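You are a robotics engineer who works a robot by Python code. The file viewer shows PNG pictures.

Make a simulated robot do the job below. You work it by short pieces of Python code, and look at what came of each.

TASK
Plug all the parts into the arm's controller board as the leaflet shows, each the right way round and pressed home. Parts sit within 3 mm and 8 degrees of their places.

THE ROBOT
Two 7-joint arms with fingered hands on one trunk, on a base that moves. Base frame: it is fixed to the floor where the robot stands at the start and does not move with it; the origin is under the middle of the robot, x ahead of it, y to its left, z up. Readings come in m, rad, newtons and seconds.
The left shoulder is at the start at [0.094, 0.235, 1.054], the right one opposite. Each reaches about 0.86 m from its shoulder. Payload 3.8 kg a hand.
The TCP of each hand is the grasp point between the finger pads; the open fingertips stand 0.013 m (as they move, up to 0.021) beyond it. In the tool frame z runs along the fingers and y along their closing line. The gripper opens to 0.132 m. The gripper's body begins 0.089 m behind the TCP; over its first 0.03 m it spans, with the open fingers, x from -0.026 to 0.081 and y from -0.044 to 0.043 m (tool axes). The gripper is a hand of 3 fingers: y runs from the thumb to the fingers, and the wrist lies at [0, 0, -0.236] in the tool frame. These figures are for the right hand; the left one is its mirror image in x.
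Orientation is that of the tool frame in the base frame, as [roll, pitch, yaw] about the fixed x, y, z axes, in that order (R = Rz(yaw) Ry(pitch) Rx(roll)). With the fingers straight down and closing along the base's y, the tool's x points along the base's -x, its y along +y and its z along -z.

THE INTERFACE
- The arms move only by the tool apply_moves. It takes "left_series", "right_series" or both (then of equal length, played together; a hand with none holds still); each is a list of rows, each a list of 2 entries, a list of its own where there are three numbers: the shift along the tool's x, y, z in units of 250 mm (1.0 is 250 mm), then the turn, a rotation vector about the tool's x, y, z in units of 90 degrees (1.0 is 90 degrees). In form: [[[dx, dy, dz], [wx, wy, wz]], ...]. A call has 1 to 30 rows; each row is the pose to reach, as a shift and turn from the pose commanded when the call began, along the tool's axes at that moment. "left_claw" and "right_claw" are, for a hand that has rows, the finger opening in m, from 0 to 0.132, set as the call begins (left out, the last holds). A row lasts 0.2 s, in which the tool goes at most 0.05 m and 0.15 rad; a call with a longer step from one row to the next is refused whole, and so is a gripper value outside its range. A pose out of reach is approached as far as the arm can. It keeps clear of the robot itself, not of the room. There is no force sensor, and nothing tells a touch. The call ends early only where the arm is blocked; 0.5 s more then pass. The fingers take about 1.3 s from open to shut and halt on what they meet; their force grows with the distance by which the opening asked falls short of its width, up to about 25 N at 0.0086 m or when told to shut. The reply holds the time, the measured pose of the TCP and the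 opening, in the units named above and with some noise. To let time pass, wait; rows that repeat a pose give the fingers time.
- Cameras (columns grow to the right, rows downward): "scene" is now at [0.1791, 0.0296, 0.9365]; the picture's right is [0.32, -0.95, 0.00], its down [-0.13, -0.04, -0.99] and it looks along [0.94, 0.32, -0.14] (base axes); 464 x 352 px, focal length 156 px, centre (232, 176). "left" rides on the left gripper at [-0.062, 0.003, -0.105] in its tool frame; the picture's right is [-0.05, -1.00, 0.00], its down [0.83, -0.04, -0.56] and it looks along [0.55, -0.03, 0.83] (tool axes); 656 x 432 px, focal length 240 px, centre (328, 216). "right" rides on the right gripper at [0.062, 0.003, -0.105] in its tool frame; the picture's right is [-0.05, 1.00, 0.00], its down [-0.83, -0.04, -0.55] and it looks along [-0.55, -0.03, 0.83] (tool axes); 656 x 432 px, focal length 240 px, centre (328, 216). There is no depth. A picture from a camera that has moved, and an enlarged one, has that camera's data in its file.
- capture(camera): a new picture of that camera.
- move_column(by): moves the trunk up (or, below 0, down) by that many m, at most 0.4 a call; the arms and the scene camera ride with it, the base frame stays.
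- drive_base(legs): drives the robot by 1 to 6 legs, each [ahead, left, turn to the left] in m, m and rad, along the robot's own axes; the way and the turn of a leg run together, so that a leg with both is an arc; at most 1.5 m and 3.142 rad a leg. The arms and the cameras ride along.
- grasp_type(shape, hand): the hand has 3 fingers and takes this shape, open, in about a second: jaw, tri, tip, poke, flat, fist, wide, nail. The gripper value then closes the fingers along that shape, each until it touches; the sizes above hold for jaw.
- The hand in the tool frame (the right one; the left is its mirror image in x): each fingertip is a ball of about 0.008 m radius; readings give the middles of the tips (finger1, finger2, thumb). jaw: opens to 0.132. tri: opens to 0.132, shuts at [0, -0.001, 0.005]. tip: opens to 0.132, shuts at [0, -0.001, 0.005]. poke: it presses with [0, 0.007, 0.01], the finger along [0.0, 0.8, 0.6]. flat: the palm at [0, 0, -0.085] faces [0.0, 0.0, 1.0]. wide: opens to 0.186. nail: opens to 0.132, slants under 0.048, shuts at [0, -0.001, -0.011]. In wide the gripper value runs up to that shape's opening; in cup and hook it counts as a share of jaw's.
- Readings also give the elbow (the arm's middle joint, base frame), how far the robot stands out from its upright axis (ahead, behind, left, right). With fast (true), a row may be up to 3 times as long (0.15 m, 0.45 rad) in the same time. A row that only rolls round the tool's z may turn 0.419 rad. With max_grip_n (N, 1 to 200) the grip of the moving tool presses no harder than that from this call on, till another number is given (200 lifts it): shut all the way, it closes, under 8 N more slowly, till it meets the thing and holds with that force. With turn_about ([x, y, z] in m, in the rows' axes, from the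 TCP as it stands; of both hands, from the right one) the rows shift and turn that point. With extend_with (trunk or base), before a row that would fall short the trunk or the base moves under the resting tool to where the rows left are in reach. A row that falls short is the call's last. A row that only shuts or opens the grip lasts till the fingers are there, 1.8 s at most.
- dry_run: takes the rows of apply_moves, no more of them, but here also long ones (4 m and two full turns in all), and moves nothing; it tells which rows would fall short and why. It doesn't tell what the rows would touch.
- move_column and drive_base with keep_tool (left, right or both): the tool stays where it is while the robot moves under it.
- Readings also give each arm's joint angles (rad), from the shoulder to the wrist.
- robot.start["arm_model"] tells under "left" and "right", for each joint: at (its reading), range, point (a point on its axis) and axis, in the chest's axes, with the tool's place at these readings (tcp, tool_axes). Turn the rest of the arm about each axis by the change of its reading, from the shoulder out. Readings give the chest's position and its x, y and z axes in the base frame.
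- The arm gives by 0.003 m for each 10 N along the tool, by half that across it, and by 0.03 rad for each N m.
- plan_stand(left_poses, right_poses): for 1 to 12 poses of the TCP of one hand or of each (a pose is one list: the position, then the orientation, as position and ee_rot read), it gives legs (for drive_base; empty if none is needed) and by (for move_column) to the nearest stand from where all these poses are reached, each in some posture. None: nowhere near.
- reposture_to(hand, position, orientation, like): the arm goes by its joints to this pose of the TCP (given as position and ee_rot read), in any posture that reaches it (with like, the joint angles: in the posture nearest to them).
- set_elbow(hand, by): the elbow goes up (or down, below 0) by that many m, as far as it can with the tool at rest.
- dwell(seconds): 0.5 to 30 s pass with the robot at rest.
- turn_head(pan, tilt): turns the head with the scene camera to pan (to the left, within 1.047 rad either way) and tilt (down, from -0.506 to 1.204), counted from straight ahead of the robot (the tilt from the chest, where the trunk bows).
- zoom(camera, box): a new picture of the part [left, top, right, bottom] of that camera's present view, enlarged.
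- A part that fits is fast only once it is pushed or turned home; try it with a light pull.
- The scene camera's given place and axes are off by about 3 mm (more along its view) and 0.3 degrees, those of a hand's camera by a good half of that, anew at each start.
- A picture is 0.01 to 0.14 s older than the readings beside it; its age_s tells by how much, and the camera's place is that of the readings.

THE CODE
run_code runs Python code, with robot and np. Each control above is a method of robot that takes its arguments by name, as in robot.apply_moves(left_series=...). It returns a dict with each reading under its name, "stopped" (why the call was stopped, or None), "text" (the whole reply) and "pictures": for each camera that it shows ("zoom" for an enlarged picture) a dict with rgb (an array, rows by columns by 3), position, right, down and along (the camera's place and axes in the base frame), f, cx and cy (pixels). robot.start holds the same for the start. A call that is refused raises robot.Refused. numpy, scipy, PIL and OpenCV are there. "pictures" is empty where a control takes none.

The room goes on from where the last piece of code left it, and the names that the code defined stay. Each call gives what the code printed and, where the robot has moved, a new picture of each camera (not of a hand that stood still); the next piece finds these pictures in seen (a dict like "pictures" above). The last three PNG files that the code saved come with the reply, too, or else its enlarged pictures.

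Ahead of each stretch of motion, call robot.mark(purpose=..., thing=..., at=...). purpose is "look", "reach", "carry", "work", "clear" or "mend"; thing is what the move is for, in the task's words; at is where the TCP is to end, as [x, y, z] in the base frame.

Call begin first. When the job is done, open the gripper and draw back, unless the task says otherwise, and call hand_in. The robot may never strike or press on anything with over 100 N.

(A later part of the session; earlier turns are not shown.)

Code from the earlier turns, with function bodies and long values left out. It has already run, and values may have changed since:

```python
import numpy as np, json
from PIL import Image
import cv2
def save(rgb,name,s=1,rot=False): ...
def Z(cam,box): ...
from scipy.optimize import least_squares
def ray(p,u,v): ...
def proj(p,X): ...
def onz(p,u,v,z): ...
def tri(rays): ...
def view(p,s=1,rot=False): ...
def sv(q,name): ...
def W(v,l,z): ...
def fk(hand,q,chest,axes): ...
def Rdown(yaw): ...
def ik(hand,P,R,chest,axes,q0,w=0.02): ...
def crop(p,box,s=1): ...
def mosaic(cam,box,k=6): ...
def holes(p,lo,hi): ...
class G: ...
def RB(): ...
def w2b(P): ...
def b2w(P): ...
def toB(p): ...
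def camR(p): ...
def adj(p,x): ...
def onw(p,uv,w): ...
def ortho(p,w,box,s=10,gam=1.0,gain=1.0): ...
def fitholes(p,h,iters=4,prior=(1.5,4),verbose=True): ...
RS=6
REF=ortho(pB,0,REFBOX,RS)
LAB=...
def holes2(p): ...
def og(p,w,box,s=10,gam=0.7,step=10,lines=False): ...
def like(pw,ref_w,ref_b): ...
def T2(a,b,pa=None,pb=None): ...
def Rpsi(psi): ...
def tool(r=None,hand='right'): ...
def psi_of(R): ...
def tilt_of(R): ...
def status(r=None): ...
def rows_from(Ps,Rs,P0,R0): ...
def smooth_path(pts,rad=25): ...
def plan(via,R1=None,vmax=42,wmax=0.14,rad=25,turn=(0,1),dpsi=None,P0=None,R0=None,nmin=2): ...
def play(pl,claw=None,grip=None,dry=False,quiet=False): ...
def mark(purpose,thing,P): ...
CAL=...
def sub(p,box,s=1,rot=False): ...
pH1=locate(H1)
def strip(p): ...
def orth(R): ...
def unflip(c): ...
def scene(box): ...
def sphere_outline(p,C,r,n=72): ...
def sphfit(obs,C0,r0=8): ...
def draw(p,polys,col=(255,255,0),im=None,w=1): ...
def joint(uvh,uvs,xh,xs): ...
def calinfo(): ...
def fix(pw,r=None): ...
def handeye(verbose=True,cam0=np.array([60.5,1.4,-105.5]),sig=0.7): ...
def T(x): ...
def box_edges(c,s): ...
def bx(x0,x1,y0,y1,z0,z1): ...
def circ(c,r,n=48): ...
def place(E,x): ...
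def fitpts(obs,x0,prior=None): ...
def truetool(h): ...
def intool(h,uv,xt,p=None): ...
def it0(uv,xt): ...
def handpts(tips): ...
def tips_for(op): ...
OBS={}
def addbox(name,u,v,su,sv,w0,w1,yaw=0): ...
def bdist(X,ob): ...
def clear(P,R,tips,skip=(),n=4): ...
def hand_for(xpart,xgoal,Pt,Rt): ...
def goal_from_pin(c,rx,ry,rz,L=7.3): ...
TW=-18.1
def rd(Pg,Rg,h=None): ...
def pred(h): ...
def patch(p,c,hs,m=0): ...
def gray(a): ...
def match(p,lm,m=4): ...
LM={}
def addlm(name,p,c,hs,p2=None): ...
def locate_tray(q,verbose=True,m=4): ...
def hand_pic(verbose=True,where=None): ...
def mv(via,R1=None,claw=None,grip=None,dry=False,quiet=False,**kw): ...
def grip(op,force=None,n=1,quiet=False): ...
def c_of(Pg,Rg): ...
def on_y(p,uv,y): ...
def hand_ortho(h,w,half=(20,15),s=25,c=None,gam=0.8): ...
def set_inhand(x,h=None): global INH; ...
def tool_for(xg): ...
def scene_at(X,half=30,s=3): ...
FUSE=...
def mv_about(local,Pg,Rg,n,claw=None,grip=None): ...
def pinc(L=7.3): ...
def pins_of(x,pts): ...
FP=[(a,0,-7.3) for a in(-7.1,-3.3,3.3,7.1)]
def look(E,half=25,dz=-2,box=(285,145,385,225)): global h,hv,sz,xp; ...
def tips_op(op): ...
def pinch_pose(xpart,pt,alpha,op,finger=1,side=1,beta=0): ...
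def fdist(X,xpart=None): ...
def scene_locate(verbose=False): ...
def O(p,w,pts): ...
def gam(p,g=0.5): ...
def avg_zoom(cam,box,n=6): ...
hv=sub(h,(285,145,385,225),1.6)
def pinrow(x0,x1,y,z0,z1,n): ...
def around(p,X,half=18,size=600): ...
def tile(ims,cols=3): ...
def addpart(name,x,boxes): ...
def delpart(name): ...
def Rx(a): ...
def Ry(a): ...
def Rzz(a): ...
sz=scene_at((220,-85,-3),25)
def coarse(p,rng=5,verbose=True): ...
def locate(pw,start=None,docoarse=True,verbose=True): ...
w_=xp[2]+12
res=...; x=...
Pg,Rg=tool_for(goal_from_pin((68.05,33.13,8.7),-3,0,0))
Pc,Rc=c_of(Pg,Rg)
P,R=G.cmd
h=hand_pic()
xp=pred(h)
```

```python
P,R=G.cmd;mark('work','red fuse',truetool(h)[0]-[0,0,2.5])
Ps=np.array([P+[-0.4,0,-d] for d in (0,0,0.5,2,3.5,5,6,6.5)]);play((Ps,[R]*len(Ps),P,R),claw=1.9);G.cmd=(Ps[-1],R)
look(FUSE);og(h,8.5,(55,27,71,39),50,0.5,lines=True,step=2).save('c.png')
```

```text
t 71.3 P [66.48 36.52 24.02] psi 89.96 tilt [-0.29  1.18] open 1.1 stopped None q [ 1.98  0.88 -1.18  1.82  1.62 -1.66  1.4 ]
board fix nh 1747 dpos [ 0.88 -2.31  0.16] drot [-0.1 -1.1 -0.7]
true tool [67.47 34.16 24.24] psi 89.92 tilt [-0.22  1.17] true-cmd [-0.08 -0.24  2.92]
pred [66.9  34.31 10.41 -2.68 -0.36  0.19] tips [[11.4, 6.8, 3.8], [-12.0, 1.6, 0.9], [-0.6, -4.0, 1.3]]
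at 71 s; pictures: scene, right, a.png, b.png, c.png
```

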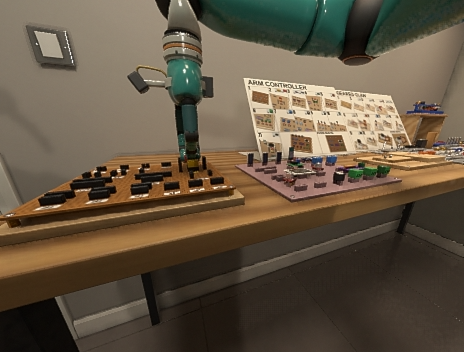

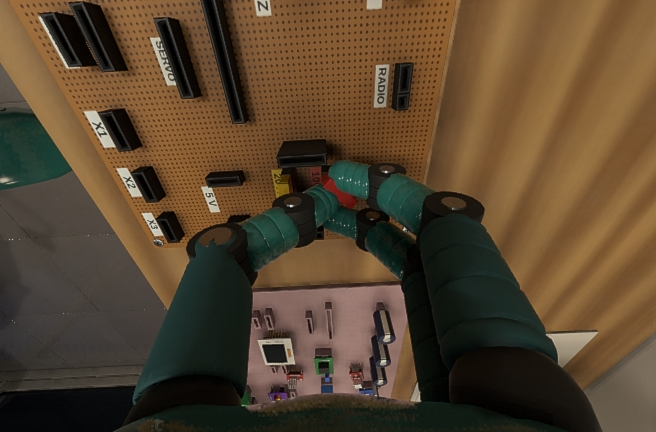

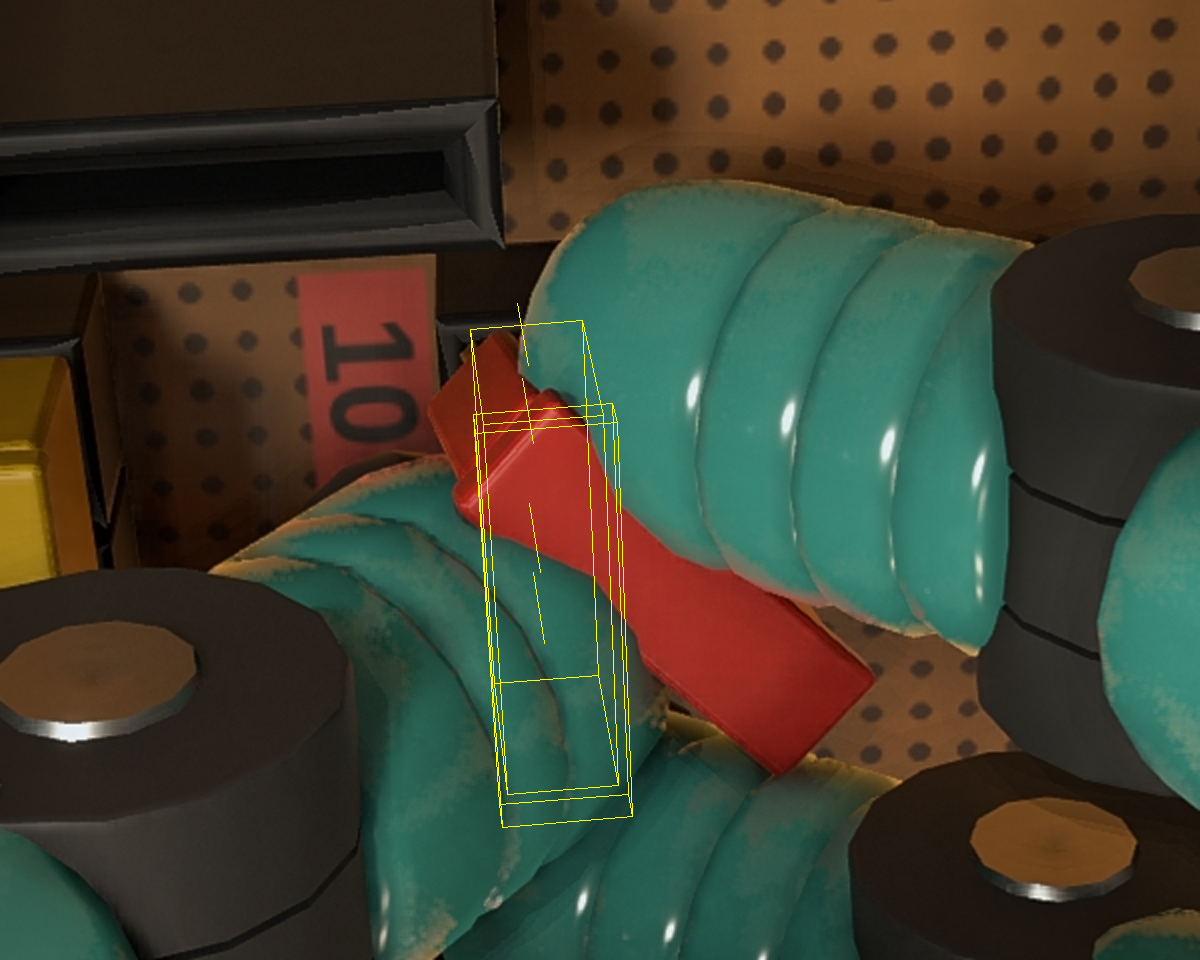

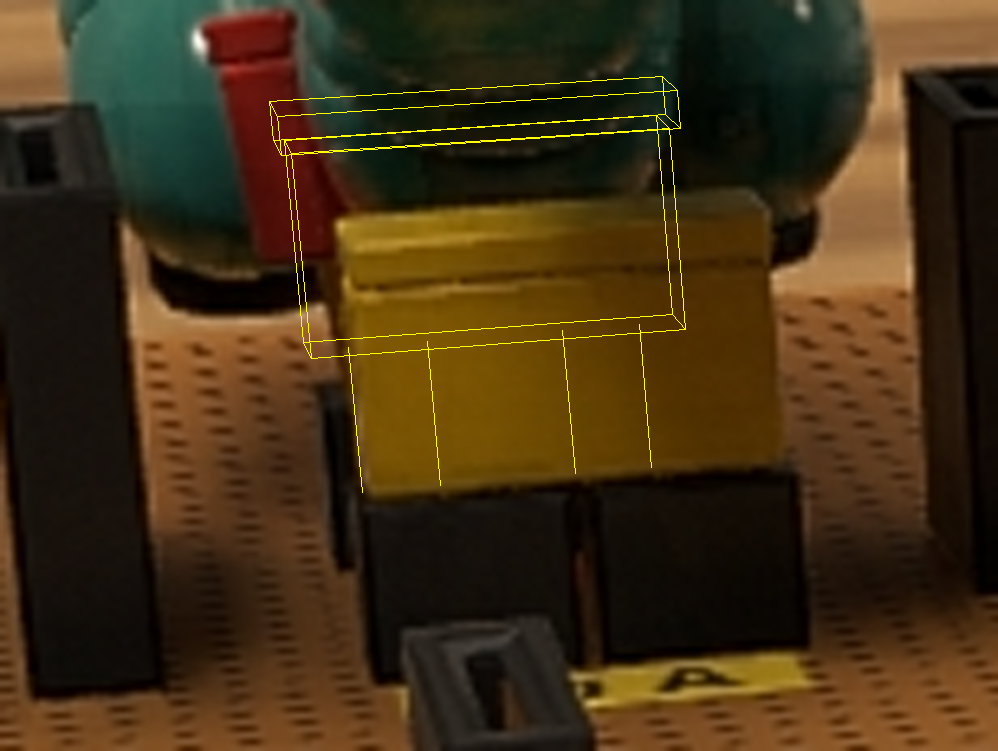

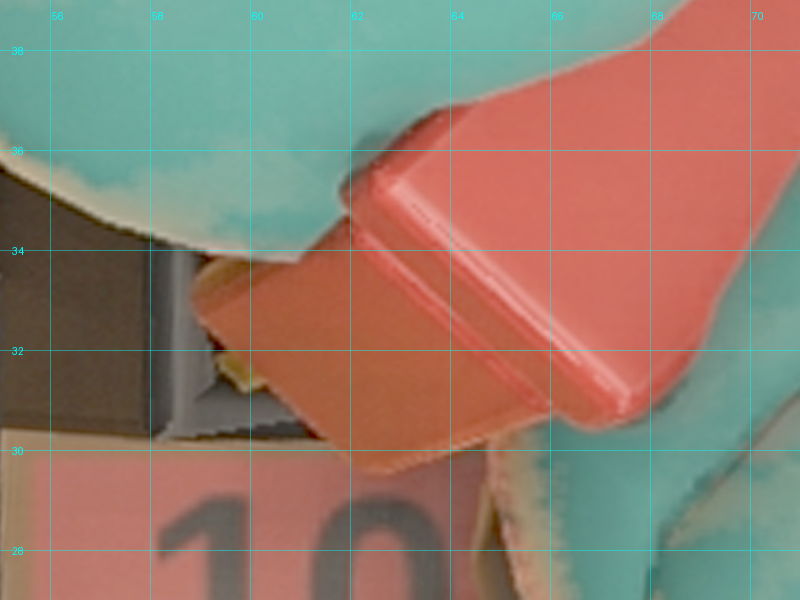

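```python
x,res=fitpts([(hv,[(-9.55,2.9,12),(-9.55,-2.9,12),(9.55,2.9,12),(9.55,-2.9,12),(-9.05,-2.5,0),(-9.05,2.5,0)],[(558,408),(460,510),(878,680),(778,778),(426,410),(502,328)]),
 (sz,[(-9.55,2.9,12),(-9.55,-2.9,12),(-9.05,2.5,0)],[(200,22),(297,10),(256,260)])],[66,35,15,0,0,45]);print(x,res.round(2));print(pins_of(x,FP));set_inhand(x)
tips=np.array(G.r['right_fingertips'])*1000;Pt,Rt=truetool(h);t,Rp=T(x);print('tips in fuse frame',[(Rp.T@(Pt+Rt@k-t)).round(1) for k in tips],clear(Pt,Rt,tips))
addbox('redholder',220,-92.8,19.6,5.8,TW,-9.6)
for wz in (2,-5):
    Pg,Rg=tool_for([260,-92.8,wz,0,0,0]);print(Pg,psi_of(Rg),tilt_of(Rg),clear(Pg,Rg,tips),clear(Pg,Rg,tips_op(10)))
draw(hv,place(FUSE,x)).save('a.png');draw(sz,place(FUSE,x)).save('b.png')
```

```text
[64.0365 37.5477 14.7788 -9.7969  4.3298 42.7502] [-0.    0.01 -0.08  0.25  0.03  0.11  0.18  0.08 -0.1  -0.01  0.01 -0.19  0.14 -0.06 -0.31 -0.03  0.01  0.26]
[[59.28 31.46  8.14]
 [62.06 34.03  7.85]
 [66.9  38.5   7.36]
 [69.68 41.07  7.07]]
in hand [3.4  3.19 9.54]
tips in fuse frame [array([-3.9,  6.9,  6.8]), array([  9.4, -13.2,   7.1]), array([-2.6, -9.4,  6.4])] [(2.0, 'sdispR', 'f2'), (2.5, 'sdispL', 'f1'), (5.2, 'yellow', 'thd'), (5.3, 'sF10', 'f1')]
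[259.505  -99.1617  10.4952] 46.41186686358549 [ 4.9541 10.7098] [(10.4, 'yelholder', 'th'), (13.4, 'buzz', 'f2d'), (17.8, 'tray', 'th'), (24.4, 'redholder', 'f1')] [(7.2, 'buzz', 'f2d'), (9.6, 'yelholder', 'th'), (13.5, 'tray', 'th'), (19.2, 'redholder', 'th')]
[259.505  -99.1617   3.4952] 46.41186686358549 [ 4.9541 10.7098] [(4.1, 'yelholder', 'th'), (9.2, 'buzz', 'f2d'), (10.8, 'tray', 'th'), (21.0, 'redholder', 'f1')] [(3.3, 'buzz', 'f2d'), (4.1, 'yelholder', 'f2'), (6.5, 'tray', 'th'), (16.5, 'redholder', 'th')]
at 71 s; pictures: a.png, b.png
```

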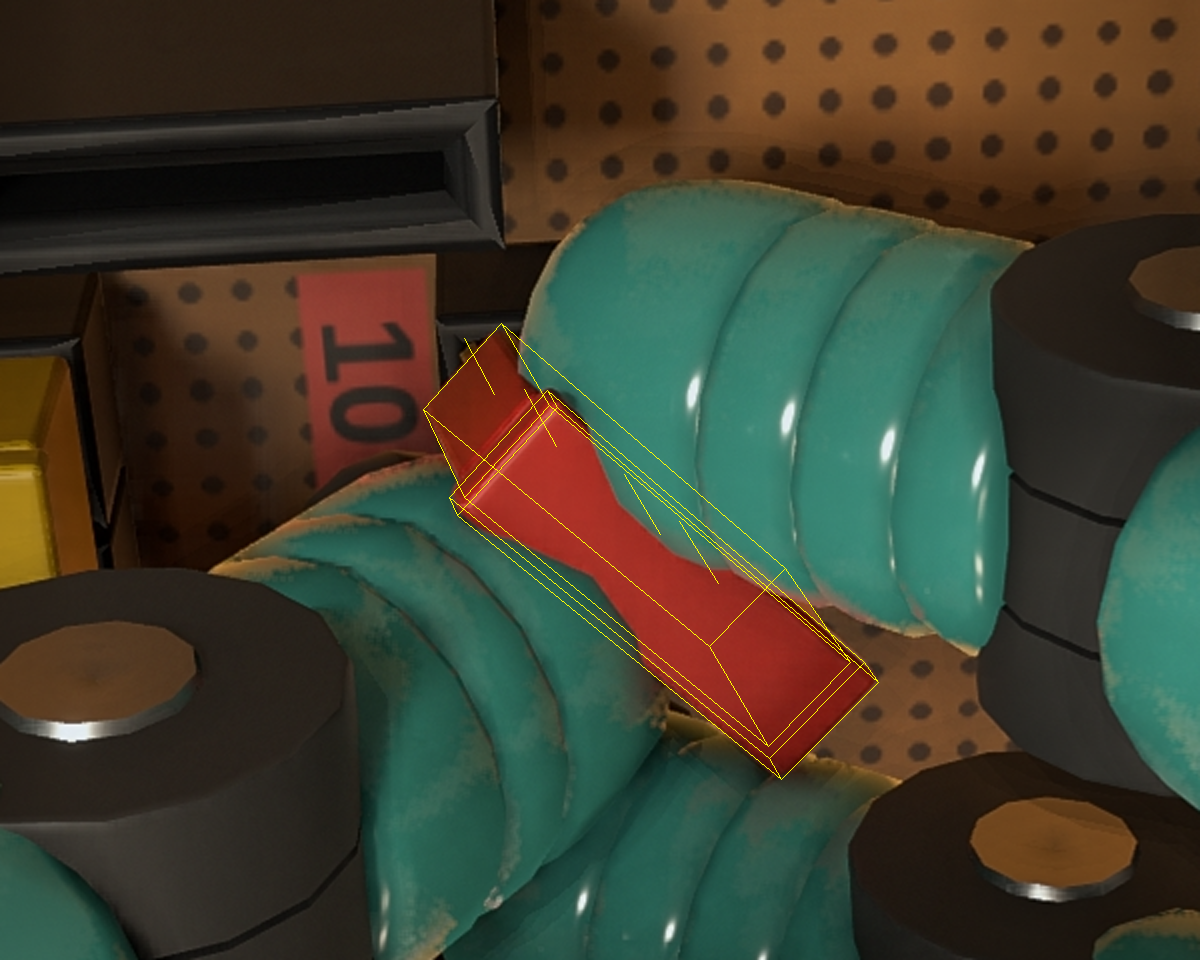

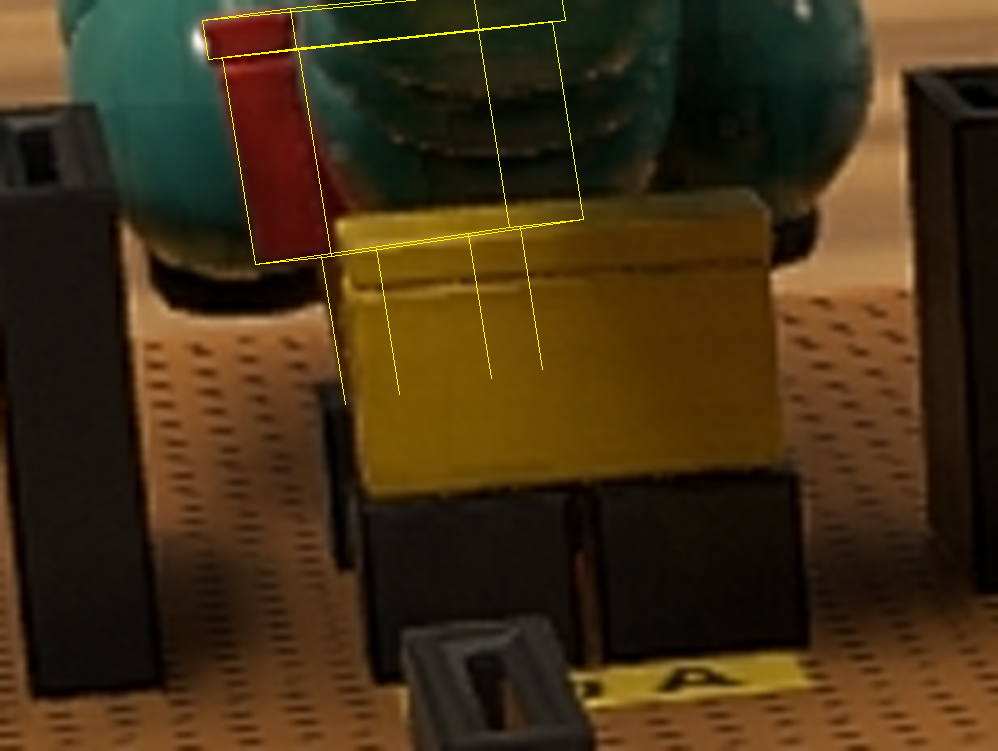

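```python
Pg,Rg=tool_for([260,-92.8,-9.6+7.3+4.5,0,0,0]);Pc,Rc=c_of(Pg,Rg);Pc=Pg-np.array([0.3,-0.8,0.5]);P,R=G.cmd
via=[(P[0],P[1],57),(Pc[0],Pc[1],50),Pc]
mv(via,Rc,vmax=34,rad=22,turn=(0.15,0.85),dry=True);sv(view(sz,0.2),'a.png')
```

```text
11 rows: right hand would fall short: row 9, 10, 11 (row 9: joint 4 at its end (1 is at the shoulder); short by 0.027 m and 0.07 rad; another posture of the arm reaches the last pose; with extend_with the robot looks for a place from which the rows are in reach)
right fingertips at the last pose, as now bent (base frame): [[0.548, 0.187, 0.854], [0.525, 0.178, 0.853], [0.531, 0.189, 0.854]]
at 71 s; pictures: scene, a.png
```

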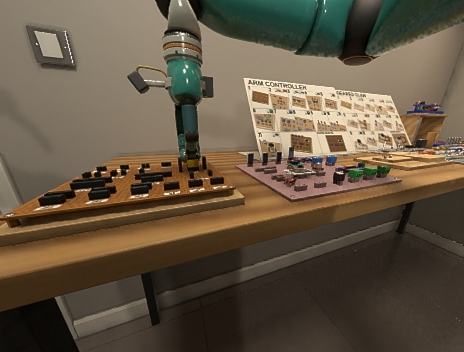

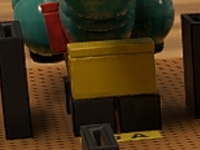

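```python
for i,u in enumerate((214.55,256.57,298.6)): addbox('cap%d'%i,u,77.3,13,13,TW,15.6)
addbox('h1',230,27.5,52.5,5.8,TW,-9.6);addbox('h2',230,7.3,28.6,5.8,TW,-9.6)
for i,u in enumerate((220,268,316)): addbox('hD%da'%i,u,-31,22.5,5.8,TW,-9.6);addbox('hD%db'%i,u,-43.7,17.3,5.8,TW,-9.6)
addbox('buck',305,17.3,38,21,TW,-5.6);addbox('buck.1',299,18,13,12,TW,0);addbox('buck.2',313,21,10,5,TW,4)
addbox('rel0',369.3,17.2,19,15.3,TW,6.3);addbox('rel1',417.3,17.2,19,15.3,TW,6.3)
og(pH1,-9.6,(200,0,262,35),16,0.8,lines=True,step=5).save('c.png')
for wz in (2,-5):
    Pg,Rg=tool_for([230,27.3,wz,0,0,0]);print(Pg,clear(Pg,Rg,tips),clear(Pg,Rg,tips_op(10)))
Pg,Rg=tool_for([230,27.3,-9.6+7.3+4.5,0,0,0]);Pc,Rc=c_of(Pg,Rg);Pc=Pg-np.array([0.3,-0.8,0.5]);P,R=G.cmd
via=[(P[0],P[1],57),(Pc[0],Pc[1],50),Pc]
mv(via,Rc,vmax=34,rad=22,turn=(0.15,0.85),dry=True)
```

```text
[229.505   20.9383  10.4952] [(10.5, 'h1', 'th'), (10.9, 'h2', 'th'), (17.8, 'tray', 'th'), (21.7, 'cap1', 'f1d')] [(5.2, 'h2', 'th'), (9.1, 'h1', 'f2'), (13.5, 'tray', 'th'), (18.3, 'cap1', 'f1d')]
[229.505   20.9383   3.4952] [(4.1, 'h1', 'f1'), (4.4, 'h2', 'f2'), (10.8, 'tray', 'th'), (19.5, 'cap1', 'f1m')] [(-1.7, 'h2', 'th'), (2.2, 'h1', 'f2'), (6.5, 'tray', 'th'), (16.5, 'cap1', 'f1m')]
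10 rows: every row is in reach
right fingertips at the last pose, as now bent (base frame): [[0.671, 0.196, 0.854], [0.648, 0.187, 0.853], [0.655, 0.198, 0.854]]
at 71 s; pictures: scene, c.png
```

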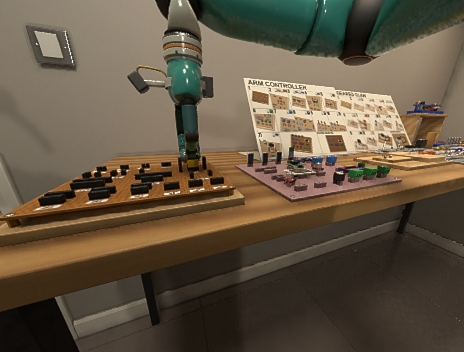

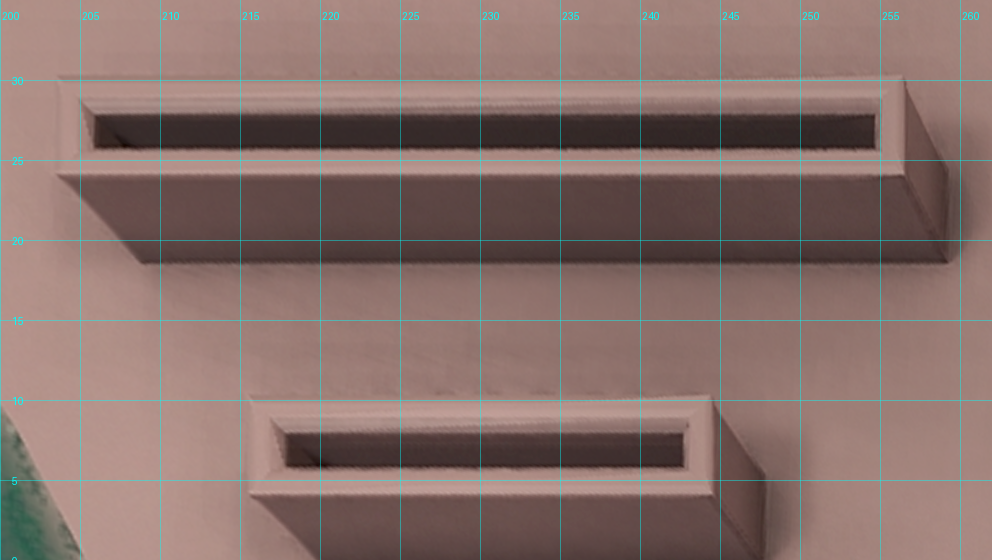

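```python
Pg,Rg=tool_for([215.5,27.2,-5,0,0,0]);print(clear(Pg,Rg,tips),clear(Pg,Rg,tips_op(10)))
Pg,Rg=tool_for([215.5,27.2,-9.6+7.3+4,0,0,0]);Pc,Rc=c_of(Pg,Rg);Pc=Pg-np.array([0.3,-0.8,0.5]);P,R=G.cmd
mark('mend','red fuse',Pg)
mv([(P[0],P[1],57),(Pc[0],Pc[1],50),Pc],Rc,vmax=30,rad=22,turn=(0.2,0.85))
look(FUSE,half=22,box=(285,140,385,220));print(pins_of(xp,FP))
```

```text
[(4.0, 'h1', 'f1'), (4.3, 'h2', 'f2'), (10.8, 'tray', 'th'), (17.5, 'cap0', 'f1d')] [(2.2, 'h1', 'f2'), (2.9, 'h2', 'th'), (6.5, 'tray', 'th'), (15.0, 'cap0', 'f1d')]
t 73.9 P [215.33  22.83   9.62] psi 45.91 tilt [ 4.71 10.48] open 0.3 stopped None q [ 1.86  1.32 -1.16  2.18  1.49 -1.6   2.06]
tray fix 7 adj [ 0.54 -1.89  0.66 -0.2   0.59  2.18] res {} rms 0.05
true tool [215.85  21.03  10.25] psi 46.03 tilt [ 4.66 10.48] true-cmd [ 1.15 -0.61  0.55]
pred [216.33  27.36   1.73  -0.21   0.37  -0.35] tips [[11.4, 6.8, 3.8], [-12.0, 1.6, 0.9], [-0.6, -4.0, 1.3]]
[[209.19  27.38  -5.53]
 [212.99  27.35  -5.55]
 [219.59  27.31  -5.59]
 [223.39  27.29  -5.62]]
at 74 s; pictures: scene, right, a.png, b.png
```

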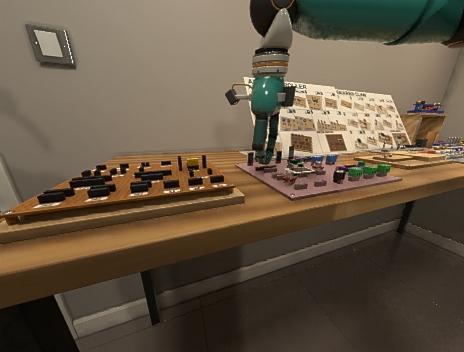

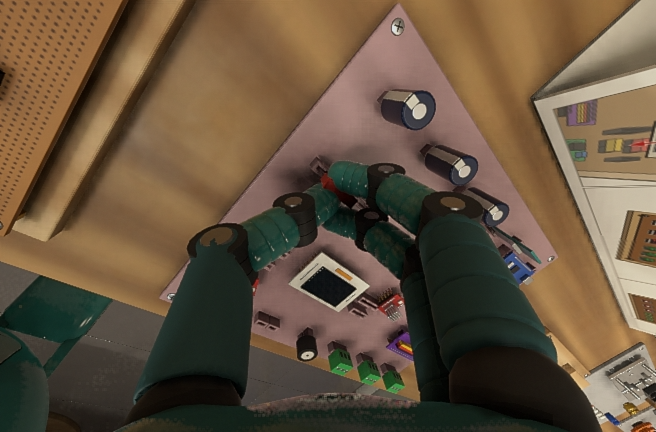

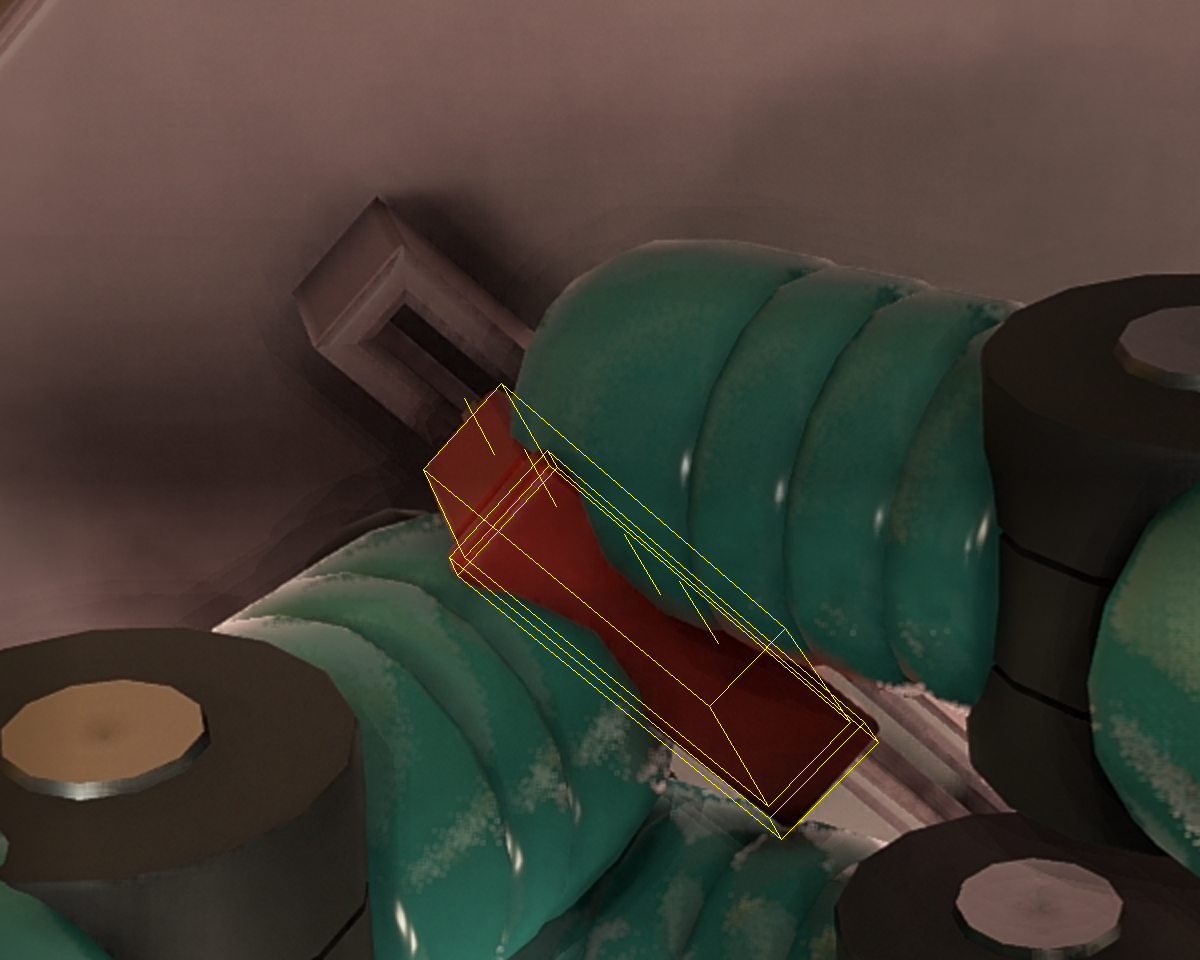

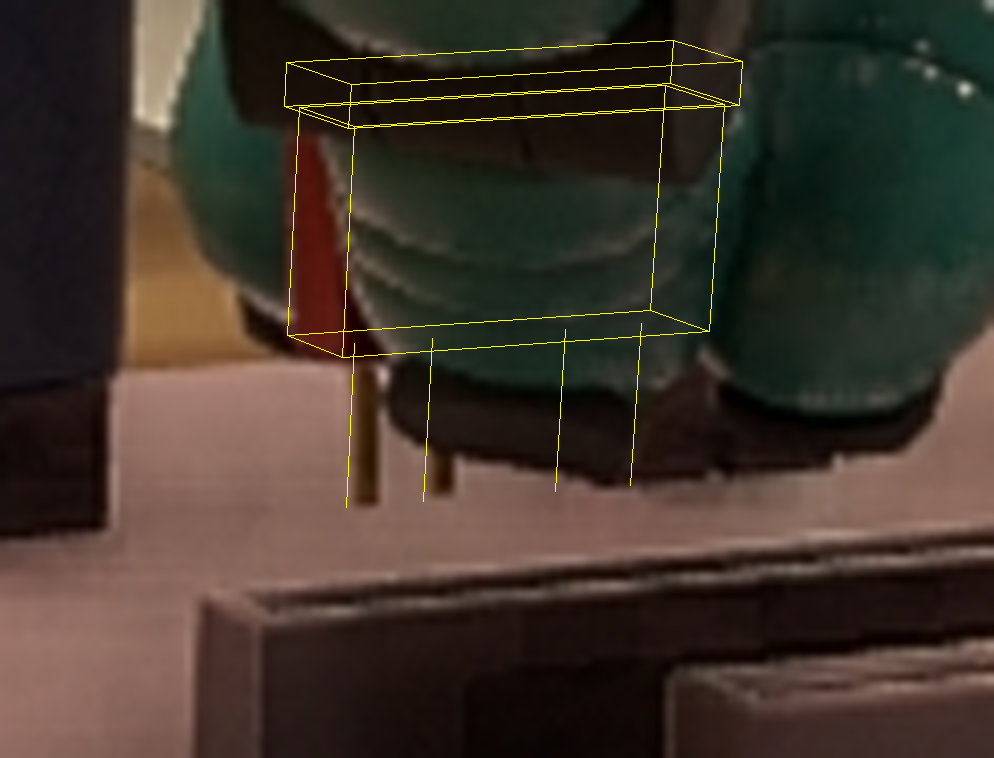

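```python
x,res=fitpts([(hv,[(-9.55,-2.9,12),(9.55,2.9,12),(9.55,-2.9,12),(-9.05,-2.5,0),(-9.05,2.5,0)],[(456,574),(882,728),(787,826),(427,471),(502,387)]),
 (sz,[(-7.1,0,-7.3),(-3.3,0,-7.3),(-9.05,2.5,0),(-7.1,0,-1)],[(367,506),(441,495),(284,350),(365,370)])],xp);print(x,res.round(2));print(pins_of(x,FP));set_inhand(x)
Pg,Rg=tool_for([x[0],27.2,-5.0,0,x[4],0]);Pc,Rc=c_of(Pg,Rg);P,R=G.cmd;print(Pc-P)
mark('mend','red fuse',Pg)
mv([Pc+[0,0,4],Pc],Rc,vmax=2.5,rad=1,turn=(0,0.4))
look(FUSE,half=22,box=(285,140,385,220));print(pins_of(xp,FP));sv(view(hv,0.5),'a.png')
```

```text
[216.5545  27.5566   2.0476  -1.2079  -3.4415   1.7572] [-0.29 -0.32  0.17  0.07  0.23  0.24 -0.03  0.16 -0.03 -0.05 -0.17  0.21 -0.11  0.15  0.38 -0.27 -0.17  0.01]
[[209.91  27.2   -5.66]
 [213.7   27.32  -5.44]
 [220.29  27.52  -5.04]
 [224.08  27.63  -4.81]]
in hand [3.4  3.54 9.29]
[-0.1914 -0.5044 -7.1862]
t 75.3 P [215.23  22.21   3.42] psi 44.35 tilt [ 4.97 11.31] open 0.3 stopped None q [ 1.84  1.32 -1.17  2.2   1.46 -1.59  2.11]
tray fix 7 adj [-0.24 -2.06 -0.03 -1.02  0.78  1.85] res {} rms 0.06
true tool [214.96  20.13   3.37] psi 44.46 tilt [ 4.9  11.26] true-cmd [ 0.44 -1.    0.86]
pred [215.82  26.77  -4.73  -0.28  -3.43   0.26] tips [[11.4, 6.8, 3.8], [-12.0, 1.6, 0.9], [-0.6, -4.0, 1.3]]
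[[209.17  26.7  -12.44]
 [212.96  26.72 -12.22]
 [219.55  26.75 -11.82]
 [223.34  26.76 -11.59]]
at 75 s; pictures: scene, right, b.png, a.png
```

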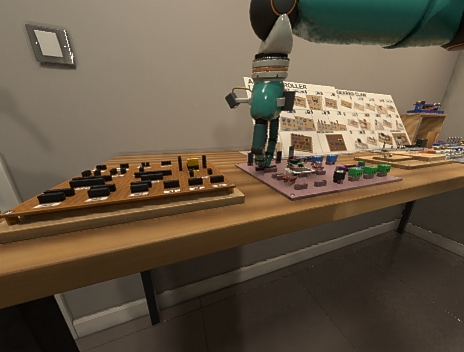

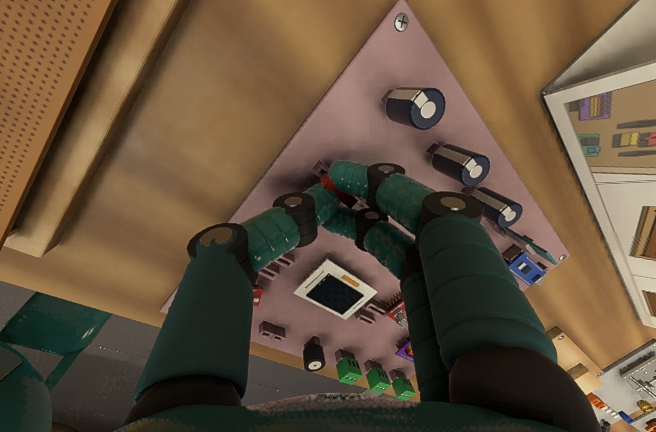

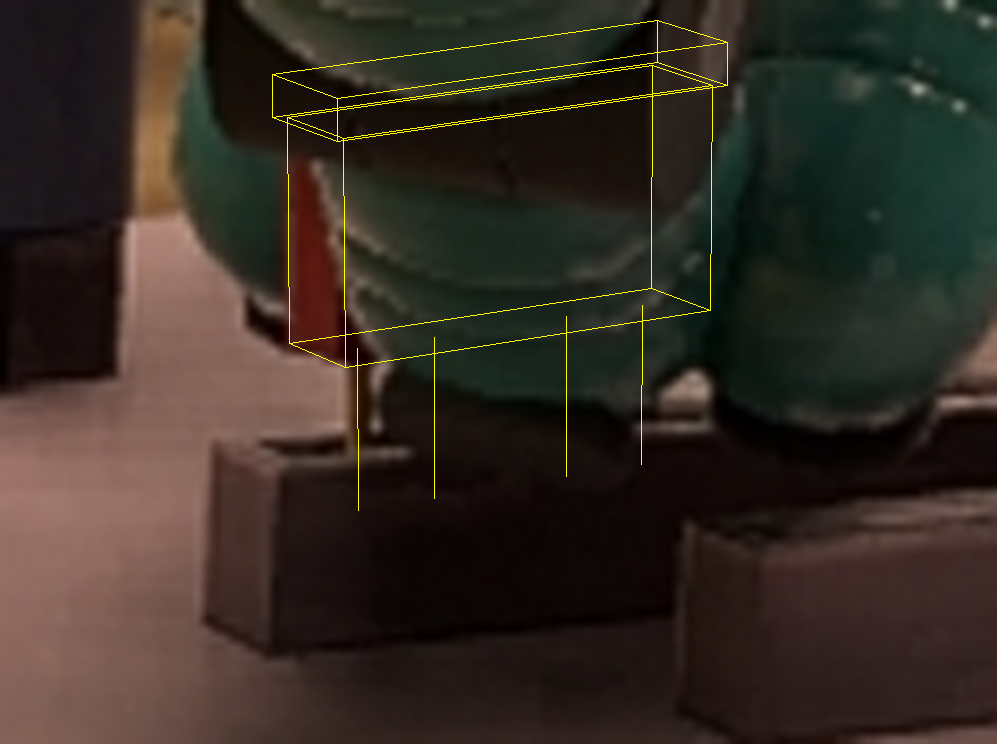

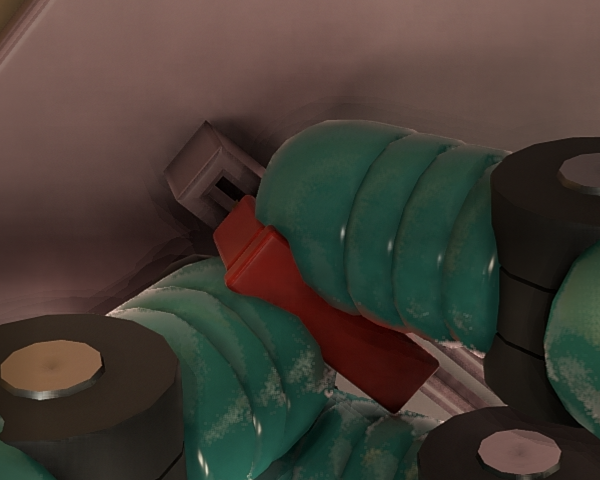

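```python
import inspect
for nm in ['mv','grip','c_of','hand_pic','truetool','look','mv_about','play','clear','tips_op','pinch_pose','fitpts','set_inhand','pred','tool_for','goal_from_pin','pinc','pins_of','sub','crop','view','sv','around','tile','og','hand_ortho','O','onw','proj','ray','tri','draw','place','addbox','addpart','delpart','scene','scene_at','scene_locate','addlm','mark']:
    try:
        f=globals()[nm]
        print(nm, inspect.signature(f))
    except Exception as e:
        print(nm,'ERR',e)
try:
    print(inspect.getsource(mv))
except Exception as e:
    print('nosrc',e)
print(G.cmd[0], psi_of(G.cmd[1]), tilt_of(G.cmd[1]), G.off)
print([k for k in (OBS.keys() if isinstance(OBS,dict) else [])])
print(type(LM), len(LM))
```

```text
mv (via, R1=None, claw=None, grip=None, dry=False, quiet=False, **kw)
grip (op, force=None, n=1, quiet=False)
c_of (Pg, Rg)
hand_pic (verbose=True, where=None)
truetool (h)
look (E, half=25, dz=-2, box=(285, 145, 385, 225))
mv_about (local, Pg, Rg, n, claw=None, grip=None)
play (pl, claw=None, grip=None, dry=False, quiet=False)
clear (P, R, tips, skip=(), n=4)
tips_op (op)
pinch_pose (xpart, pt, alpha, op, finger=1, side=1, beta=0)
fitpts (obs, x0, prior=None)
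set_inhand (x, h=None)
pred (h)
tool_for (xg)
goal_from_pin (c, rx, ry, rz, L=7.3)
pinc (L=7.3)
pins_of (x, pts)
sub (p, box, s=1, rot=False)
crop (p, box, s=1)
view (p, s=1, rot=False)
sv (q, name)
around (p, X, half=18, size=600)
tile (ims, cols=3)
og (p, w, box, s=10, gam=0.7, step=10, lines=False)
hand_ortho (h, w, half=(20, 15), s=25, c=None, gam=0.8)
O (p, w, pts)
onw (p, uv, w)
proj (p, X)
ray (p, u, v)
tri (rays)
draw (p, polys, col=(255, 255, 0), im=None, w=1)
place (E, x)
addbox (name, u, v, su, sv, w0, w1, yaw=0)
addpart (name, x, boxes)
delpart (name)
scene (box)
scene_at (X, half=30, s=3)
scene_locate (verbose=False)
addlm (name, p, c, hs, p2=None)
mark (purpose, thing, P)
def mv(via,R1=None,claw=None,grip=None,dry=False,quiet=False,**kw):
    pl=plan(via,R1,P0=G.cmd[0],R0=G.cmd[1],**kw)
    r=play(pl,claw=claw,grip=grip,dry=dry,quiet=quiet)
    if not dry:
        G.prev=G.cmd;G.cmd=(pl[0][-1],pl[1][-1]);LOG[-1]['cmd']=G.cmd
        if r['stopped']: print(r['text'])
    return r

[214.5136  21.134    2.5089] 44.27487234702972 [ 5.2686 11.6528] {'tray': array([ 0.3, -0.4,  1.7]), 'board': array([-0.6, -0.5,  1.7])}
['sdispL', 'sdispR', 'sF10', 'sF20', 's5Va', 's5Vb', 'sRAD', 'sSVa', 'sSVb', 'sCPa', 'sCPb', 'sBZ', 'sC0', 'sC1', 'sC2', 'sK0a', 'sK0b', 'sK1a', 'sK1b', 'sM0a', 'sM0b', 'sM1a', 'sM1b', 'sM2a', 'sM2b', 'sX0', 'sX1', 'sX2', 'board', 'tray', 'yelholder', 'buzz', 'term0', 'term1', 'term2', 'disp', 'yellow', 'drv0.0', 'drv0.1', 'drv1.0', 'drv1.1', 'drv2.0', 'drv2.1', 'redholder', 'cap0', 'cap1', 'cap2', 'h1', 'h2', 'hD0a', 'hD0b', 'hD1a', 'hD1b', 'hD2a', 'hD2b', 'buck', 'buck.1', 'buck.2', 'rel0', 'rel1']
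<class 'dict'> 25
at 75 s; pictures: none, as the robot has not moved
```

```python
look(FUSE,half=25)
```

```text
tray fix 7 adj [-0.24 -2.06 -0.04 -0.98  0.74  1.86] res {} rms 0.06
true tool [214.96  20.13   3.36] psi 44.46 tilt [ 4.9  11.26] true-cmd [ 0.44 -1.    0.85]
pred [215.82  26.77  -4.74  -0.28  -3.43   0.26] tips [[11.4, 6.8, 3.8], [-12.0, 1.6, 0.9], [-0.6, -4.0, 1.3]]
at 75 s; pictures: a.png, b.png
```

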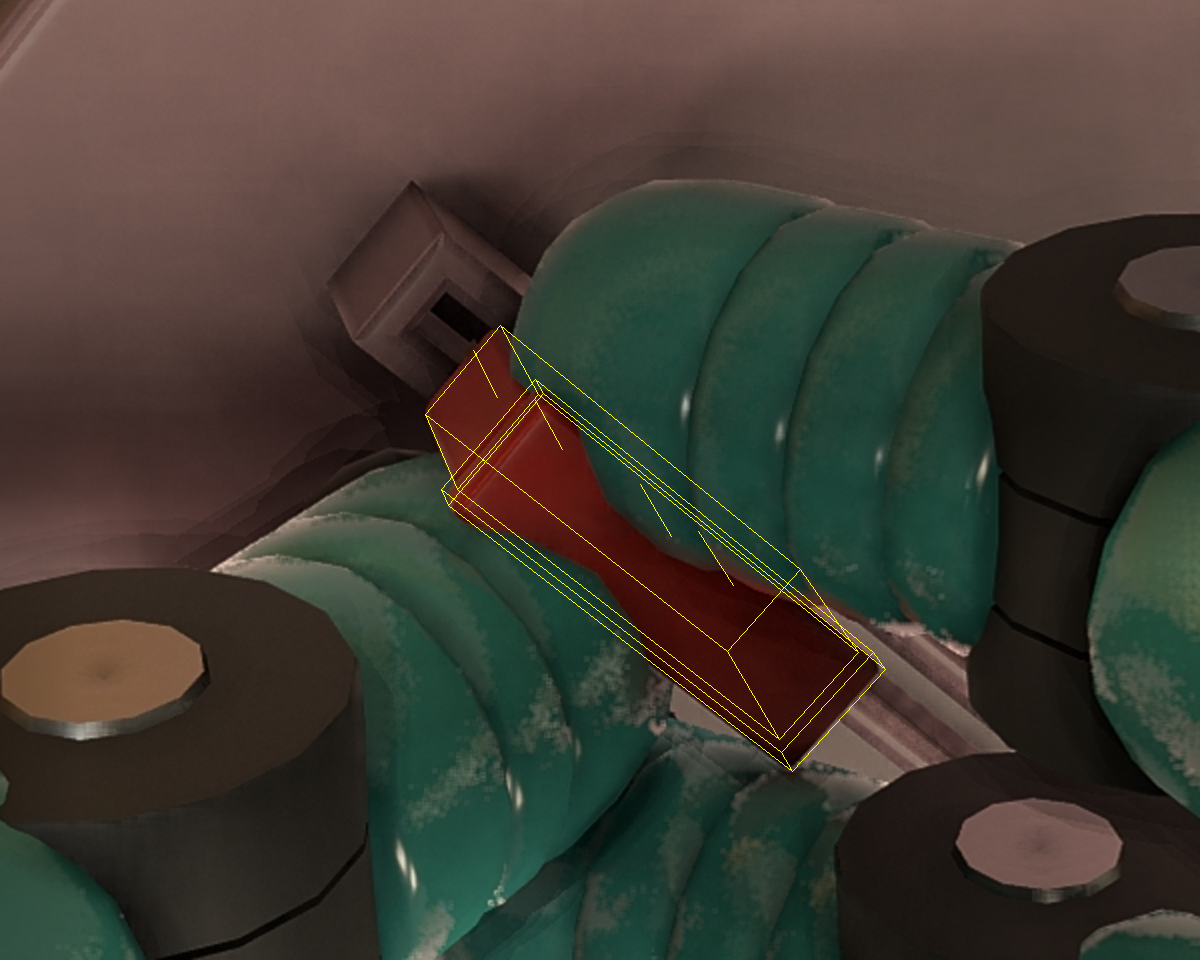

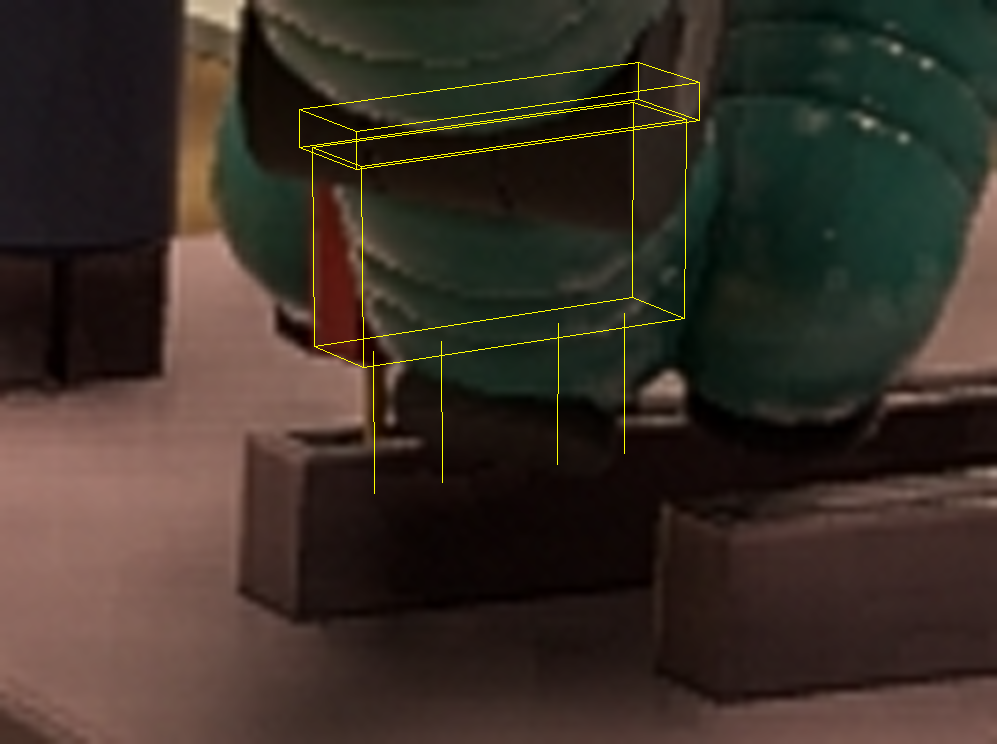

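```python
mark('mend','red fuse',G.cmd[0])
grip(9.5,n=2)
look(FUSE,half=25)
```

```text
t 76.7 P [215.23  22.21   3.52] psi 44.35 tilt [ 4.97 11.31] open 8.3 stopped None q [ 1.84  1.32 -1.17  2.2   1.46 -1.59  2.11]
tips [[12.0, 12.3, 4.5], [-11.8, 5.7, 2.5], [0.1, -7.4, 2.0]]
tray fix 8 adj [-0.35 -2.09 -0.13 -0.76 -0.25  1.63] res {'h6': 0.98} rms 0.24
true tool [214.95  20.12   3.41] psi 44.45 tilt [ 4.96 11.27] true-cmd [ 0.43 -1.01  0.9 ]
pred [215.82  26.76  -4.68  -0.27  -3.49   0.24] tips [[12.0, 12.3, 4.5], [-11.8, 5.7, 2.5], [0.1, -7.4, 2.0]]
at 77 s; pictures: scene, right, a.png, b.png
```

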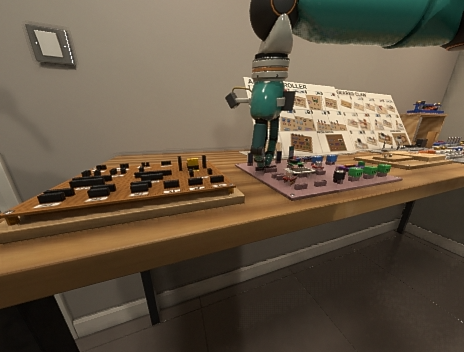

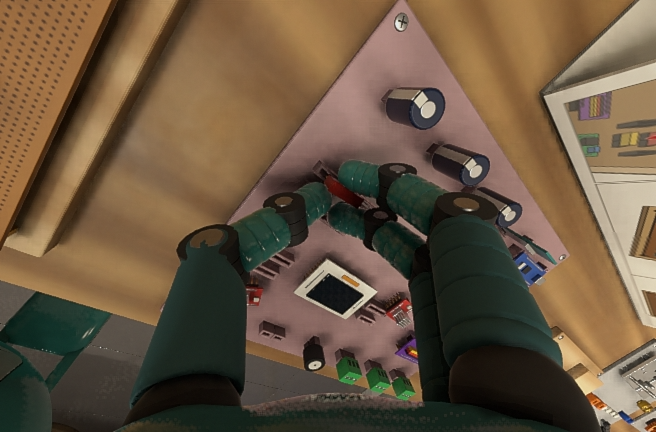

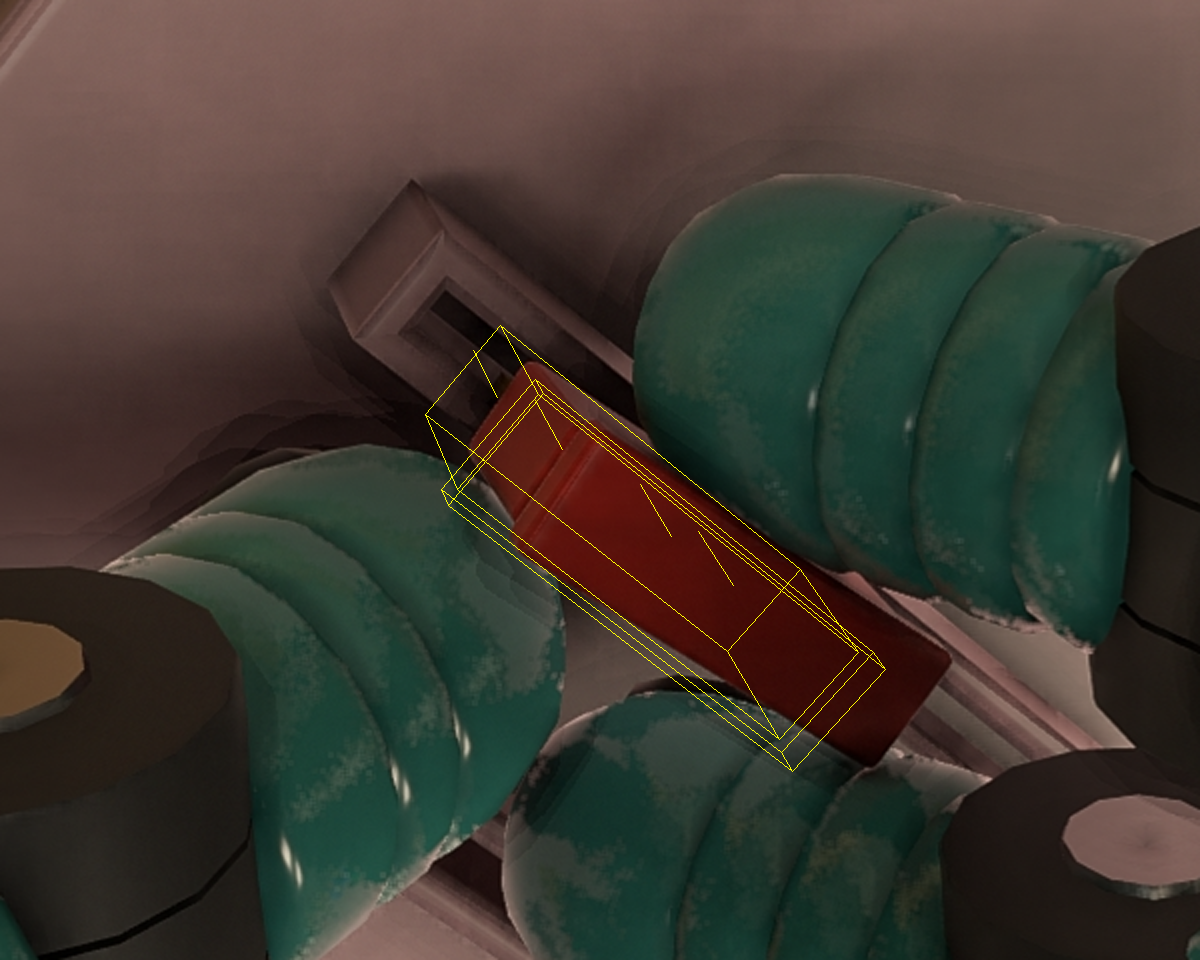

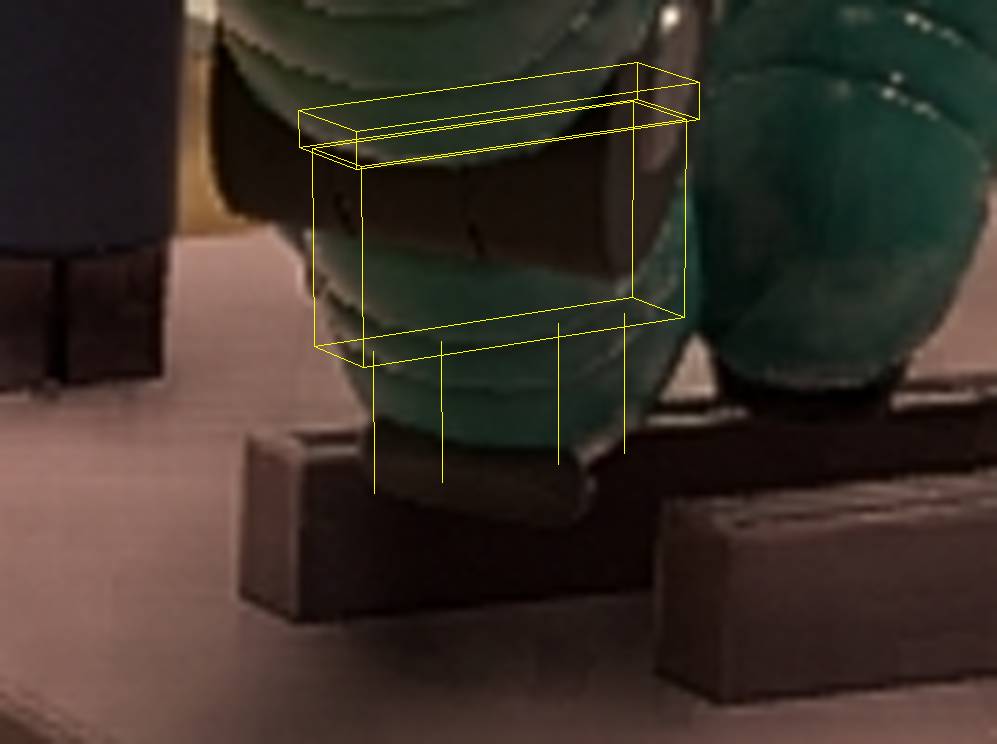

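```python
print(FP)
print([ (e.min(0),e.max(0)) for e in FUSE][:14])
im=Image.fromarray(gam(hv['rgb'],0.6)) if callable(gam) else None
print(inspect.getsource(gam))
```

```text
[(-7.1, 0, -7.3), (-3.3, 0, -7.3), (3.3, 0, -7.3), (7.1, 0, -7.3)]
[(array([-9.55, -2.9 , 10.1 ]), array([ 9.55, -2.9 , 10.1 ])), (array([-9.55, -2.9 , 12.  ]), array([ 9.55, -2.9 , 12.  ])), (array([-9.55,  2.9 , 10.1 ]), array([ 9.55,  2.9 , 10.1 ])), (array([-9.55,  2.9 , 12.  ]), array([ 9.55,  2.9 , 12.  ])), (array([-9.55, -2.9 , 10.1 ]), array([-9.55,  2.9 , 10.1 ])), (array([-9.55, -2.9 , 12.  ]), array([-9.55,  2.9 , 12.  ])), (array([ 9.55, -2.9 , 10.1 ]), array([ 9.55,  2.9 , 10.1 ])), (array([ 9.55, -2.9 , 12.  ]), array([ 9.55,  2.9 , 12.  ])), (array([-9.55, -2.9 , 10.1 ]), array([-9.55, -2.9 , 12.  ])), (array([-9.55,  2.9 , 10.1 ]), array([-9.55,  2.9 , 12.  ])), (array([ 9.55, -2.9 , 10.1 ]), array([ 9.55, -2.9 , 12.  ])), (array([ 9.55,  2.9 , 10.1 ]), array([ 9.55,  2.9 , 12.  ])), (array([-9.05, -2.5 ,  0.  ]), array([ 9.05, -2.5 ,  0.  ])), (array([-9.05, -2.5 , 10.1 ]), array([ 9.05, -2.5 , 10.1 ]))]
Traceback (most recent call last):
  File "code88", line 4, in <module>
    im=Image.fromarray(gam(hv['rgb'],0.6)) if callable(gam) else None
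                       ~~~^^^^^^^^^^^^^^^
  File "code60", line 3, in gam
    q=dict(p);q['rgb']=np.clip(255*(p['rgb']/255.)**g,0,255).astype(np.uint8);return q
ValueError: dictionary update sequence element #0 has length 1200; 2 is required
at 77 s; pictures: none, as the robot has not moved
```

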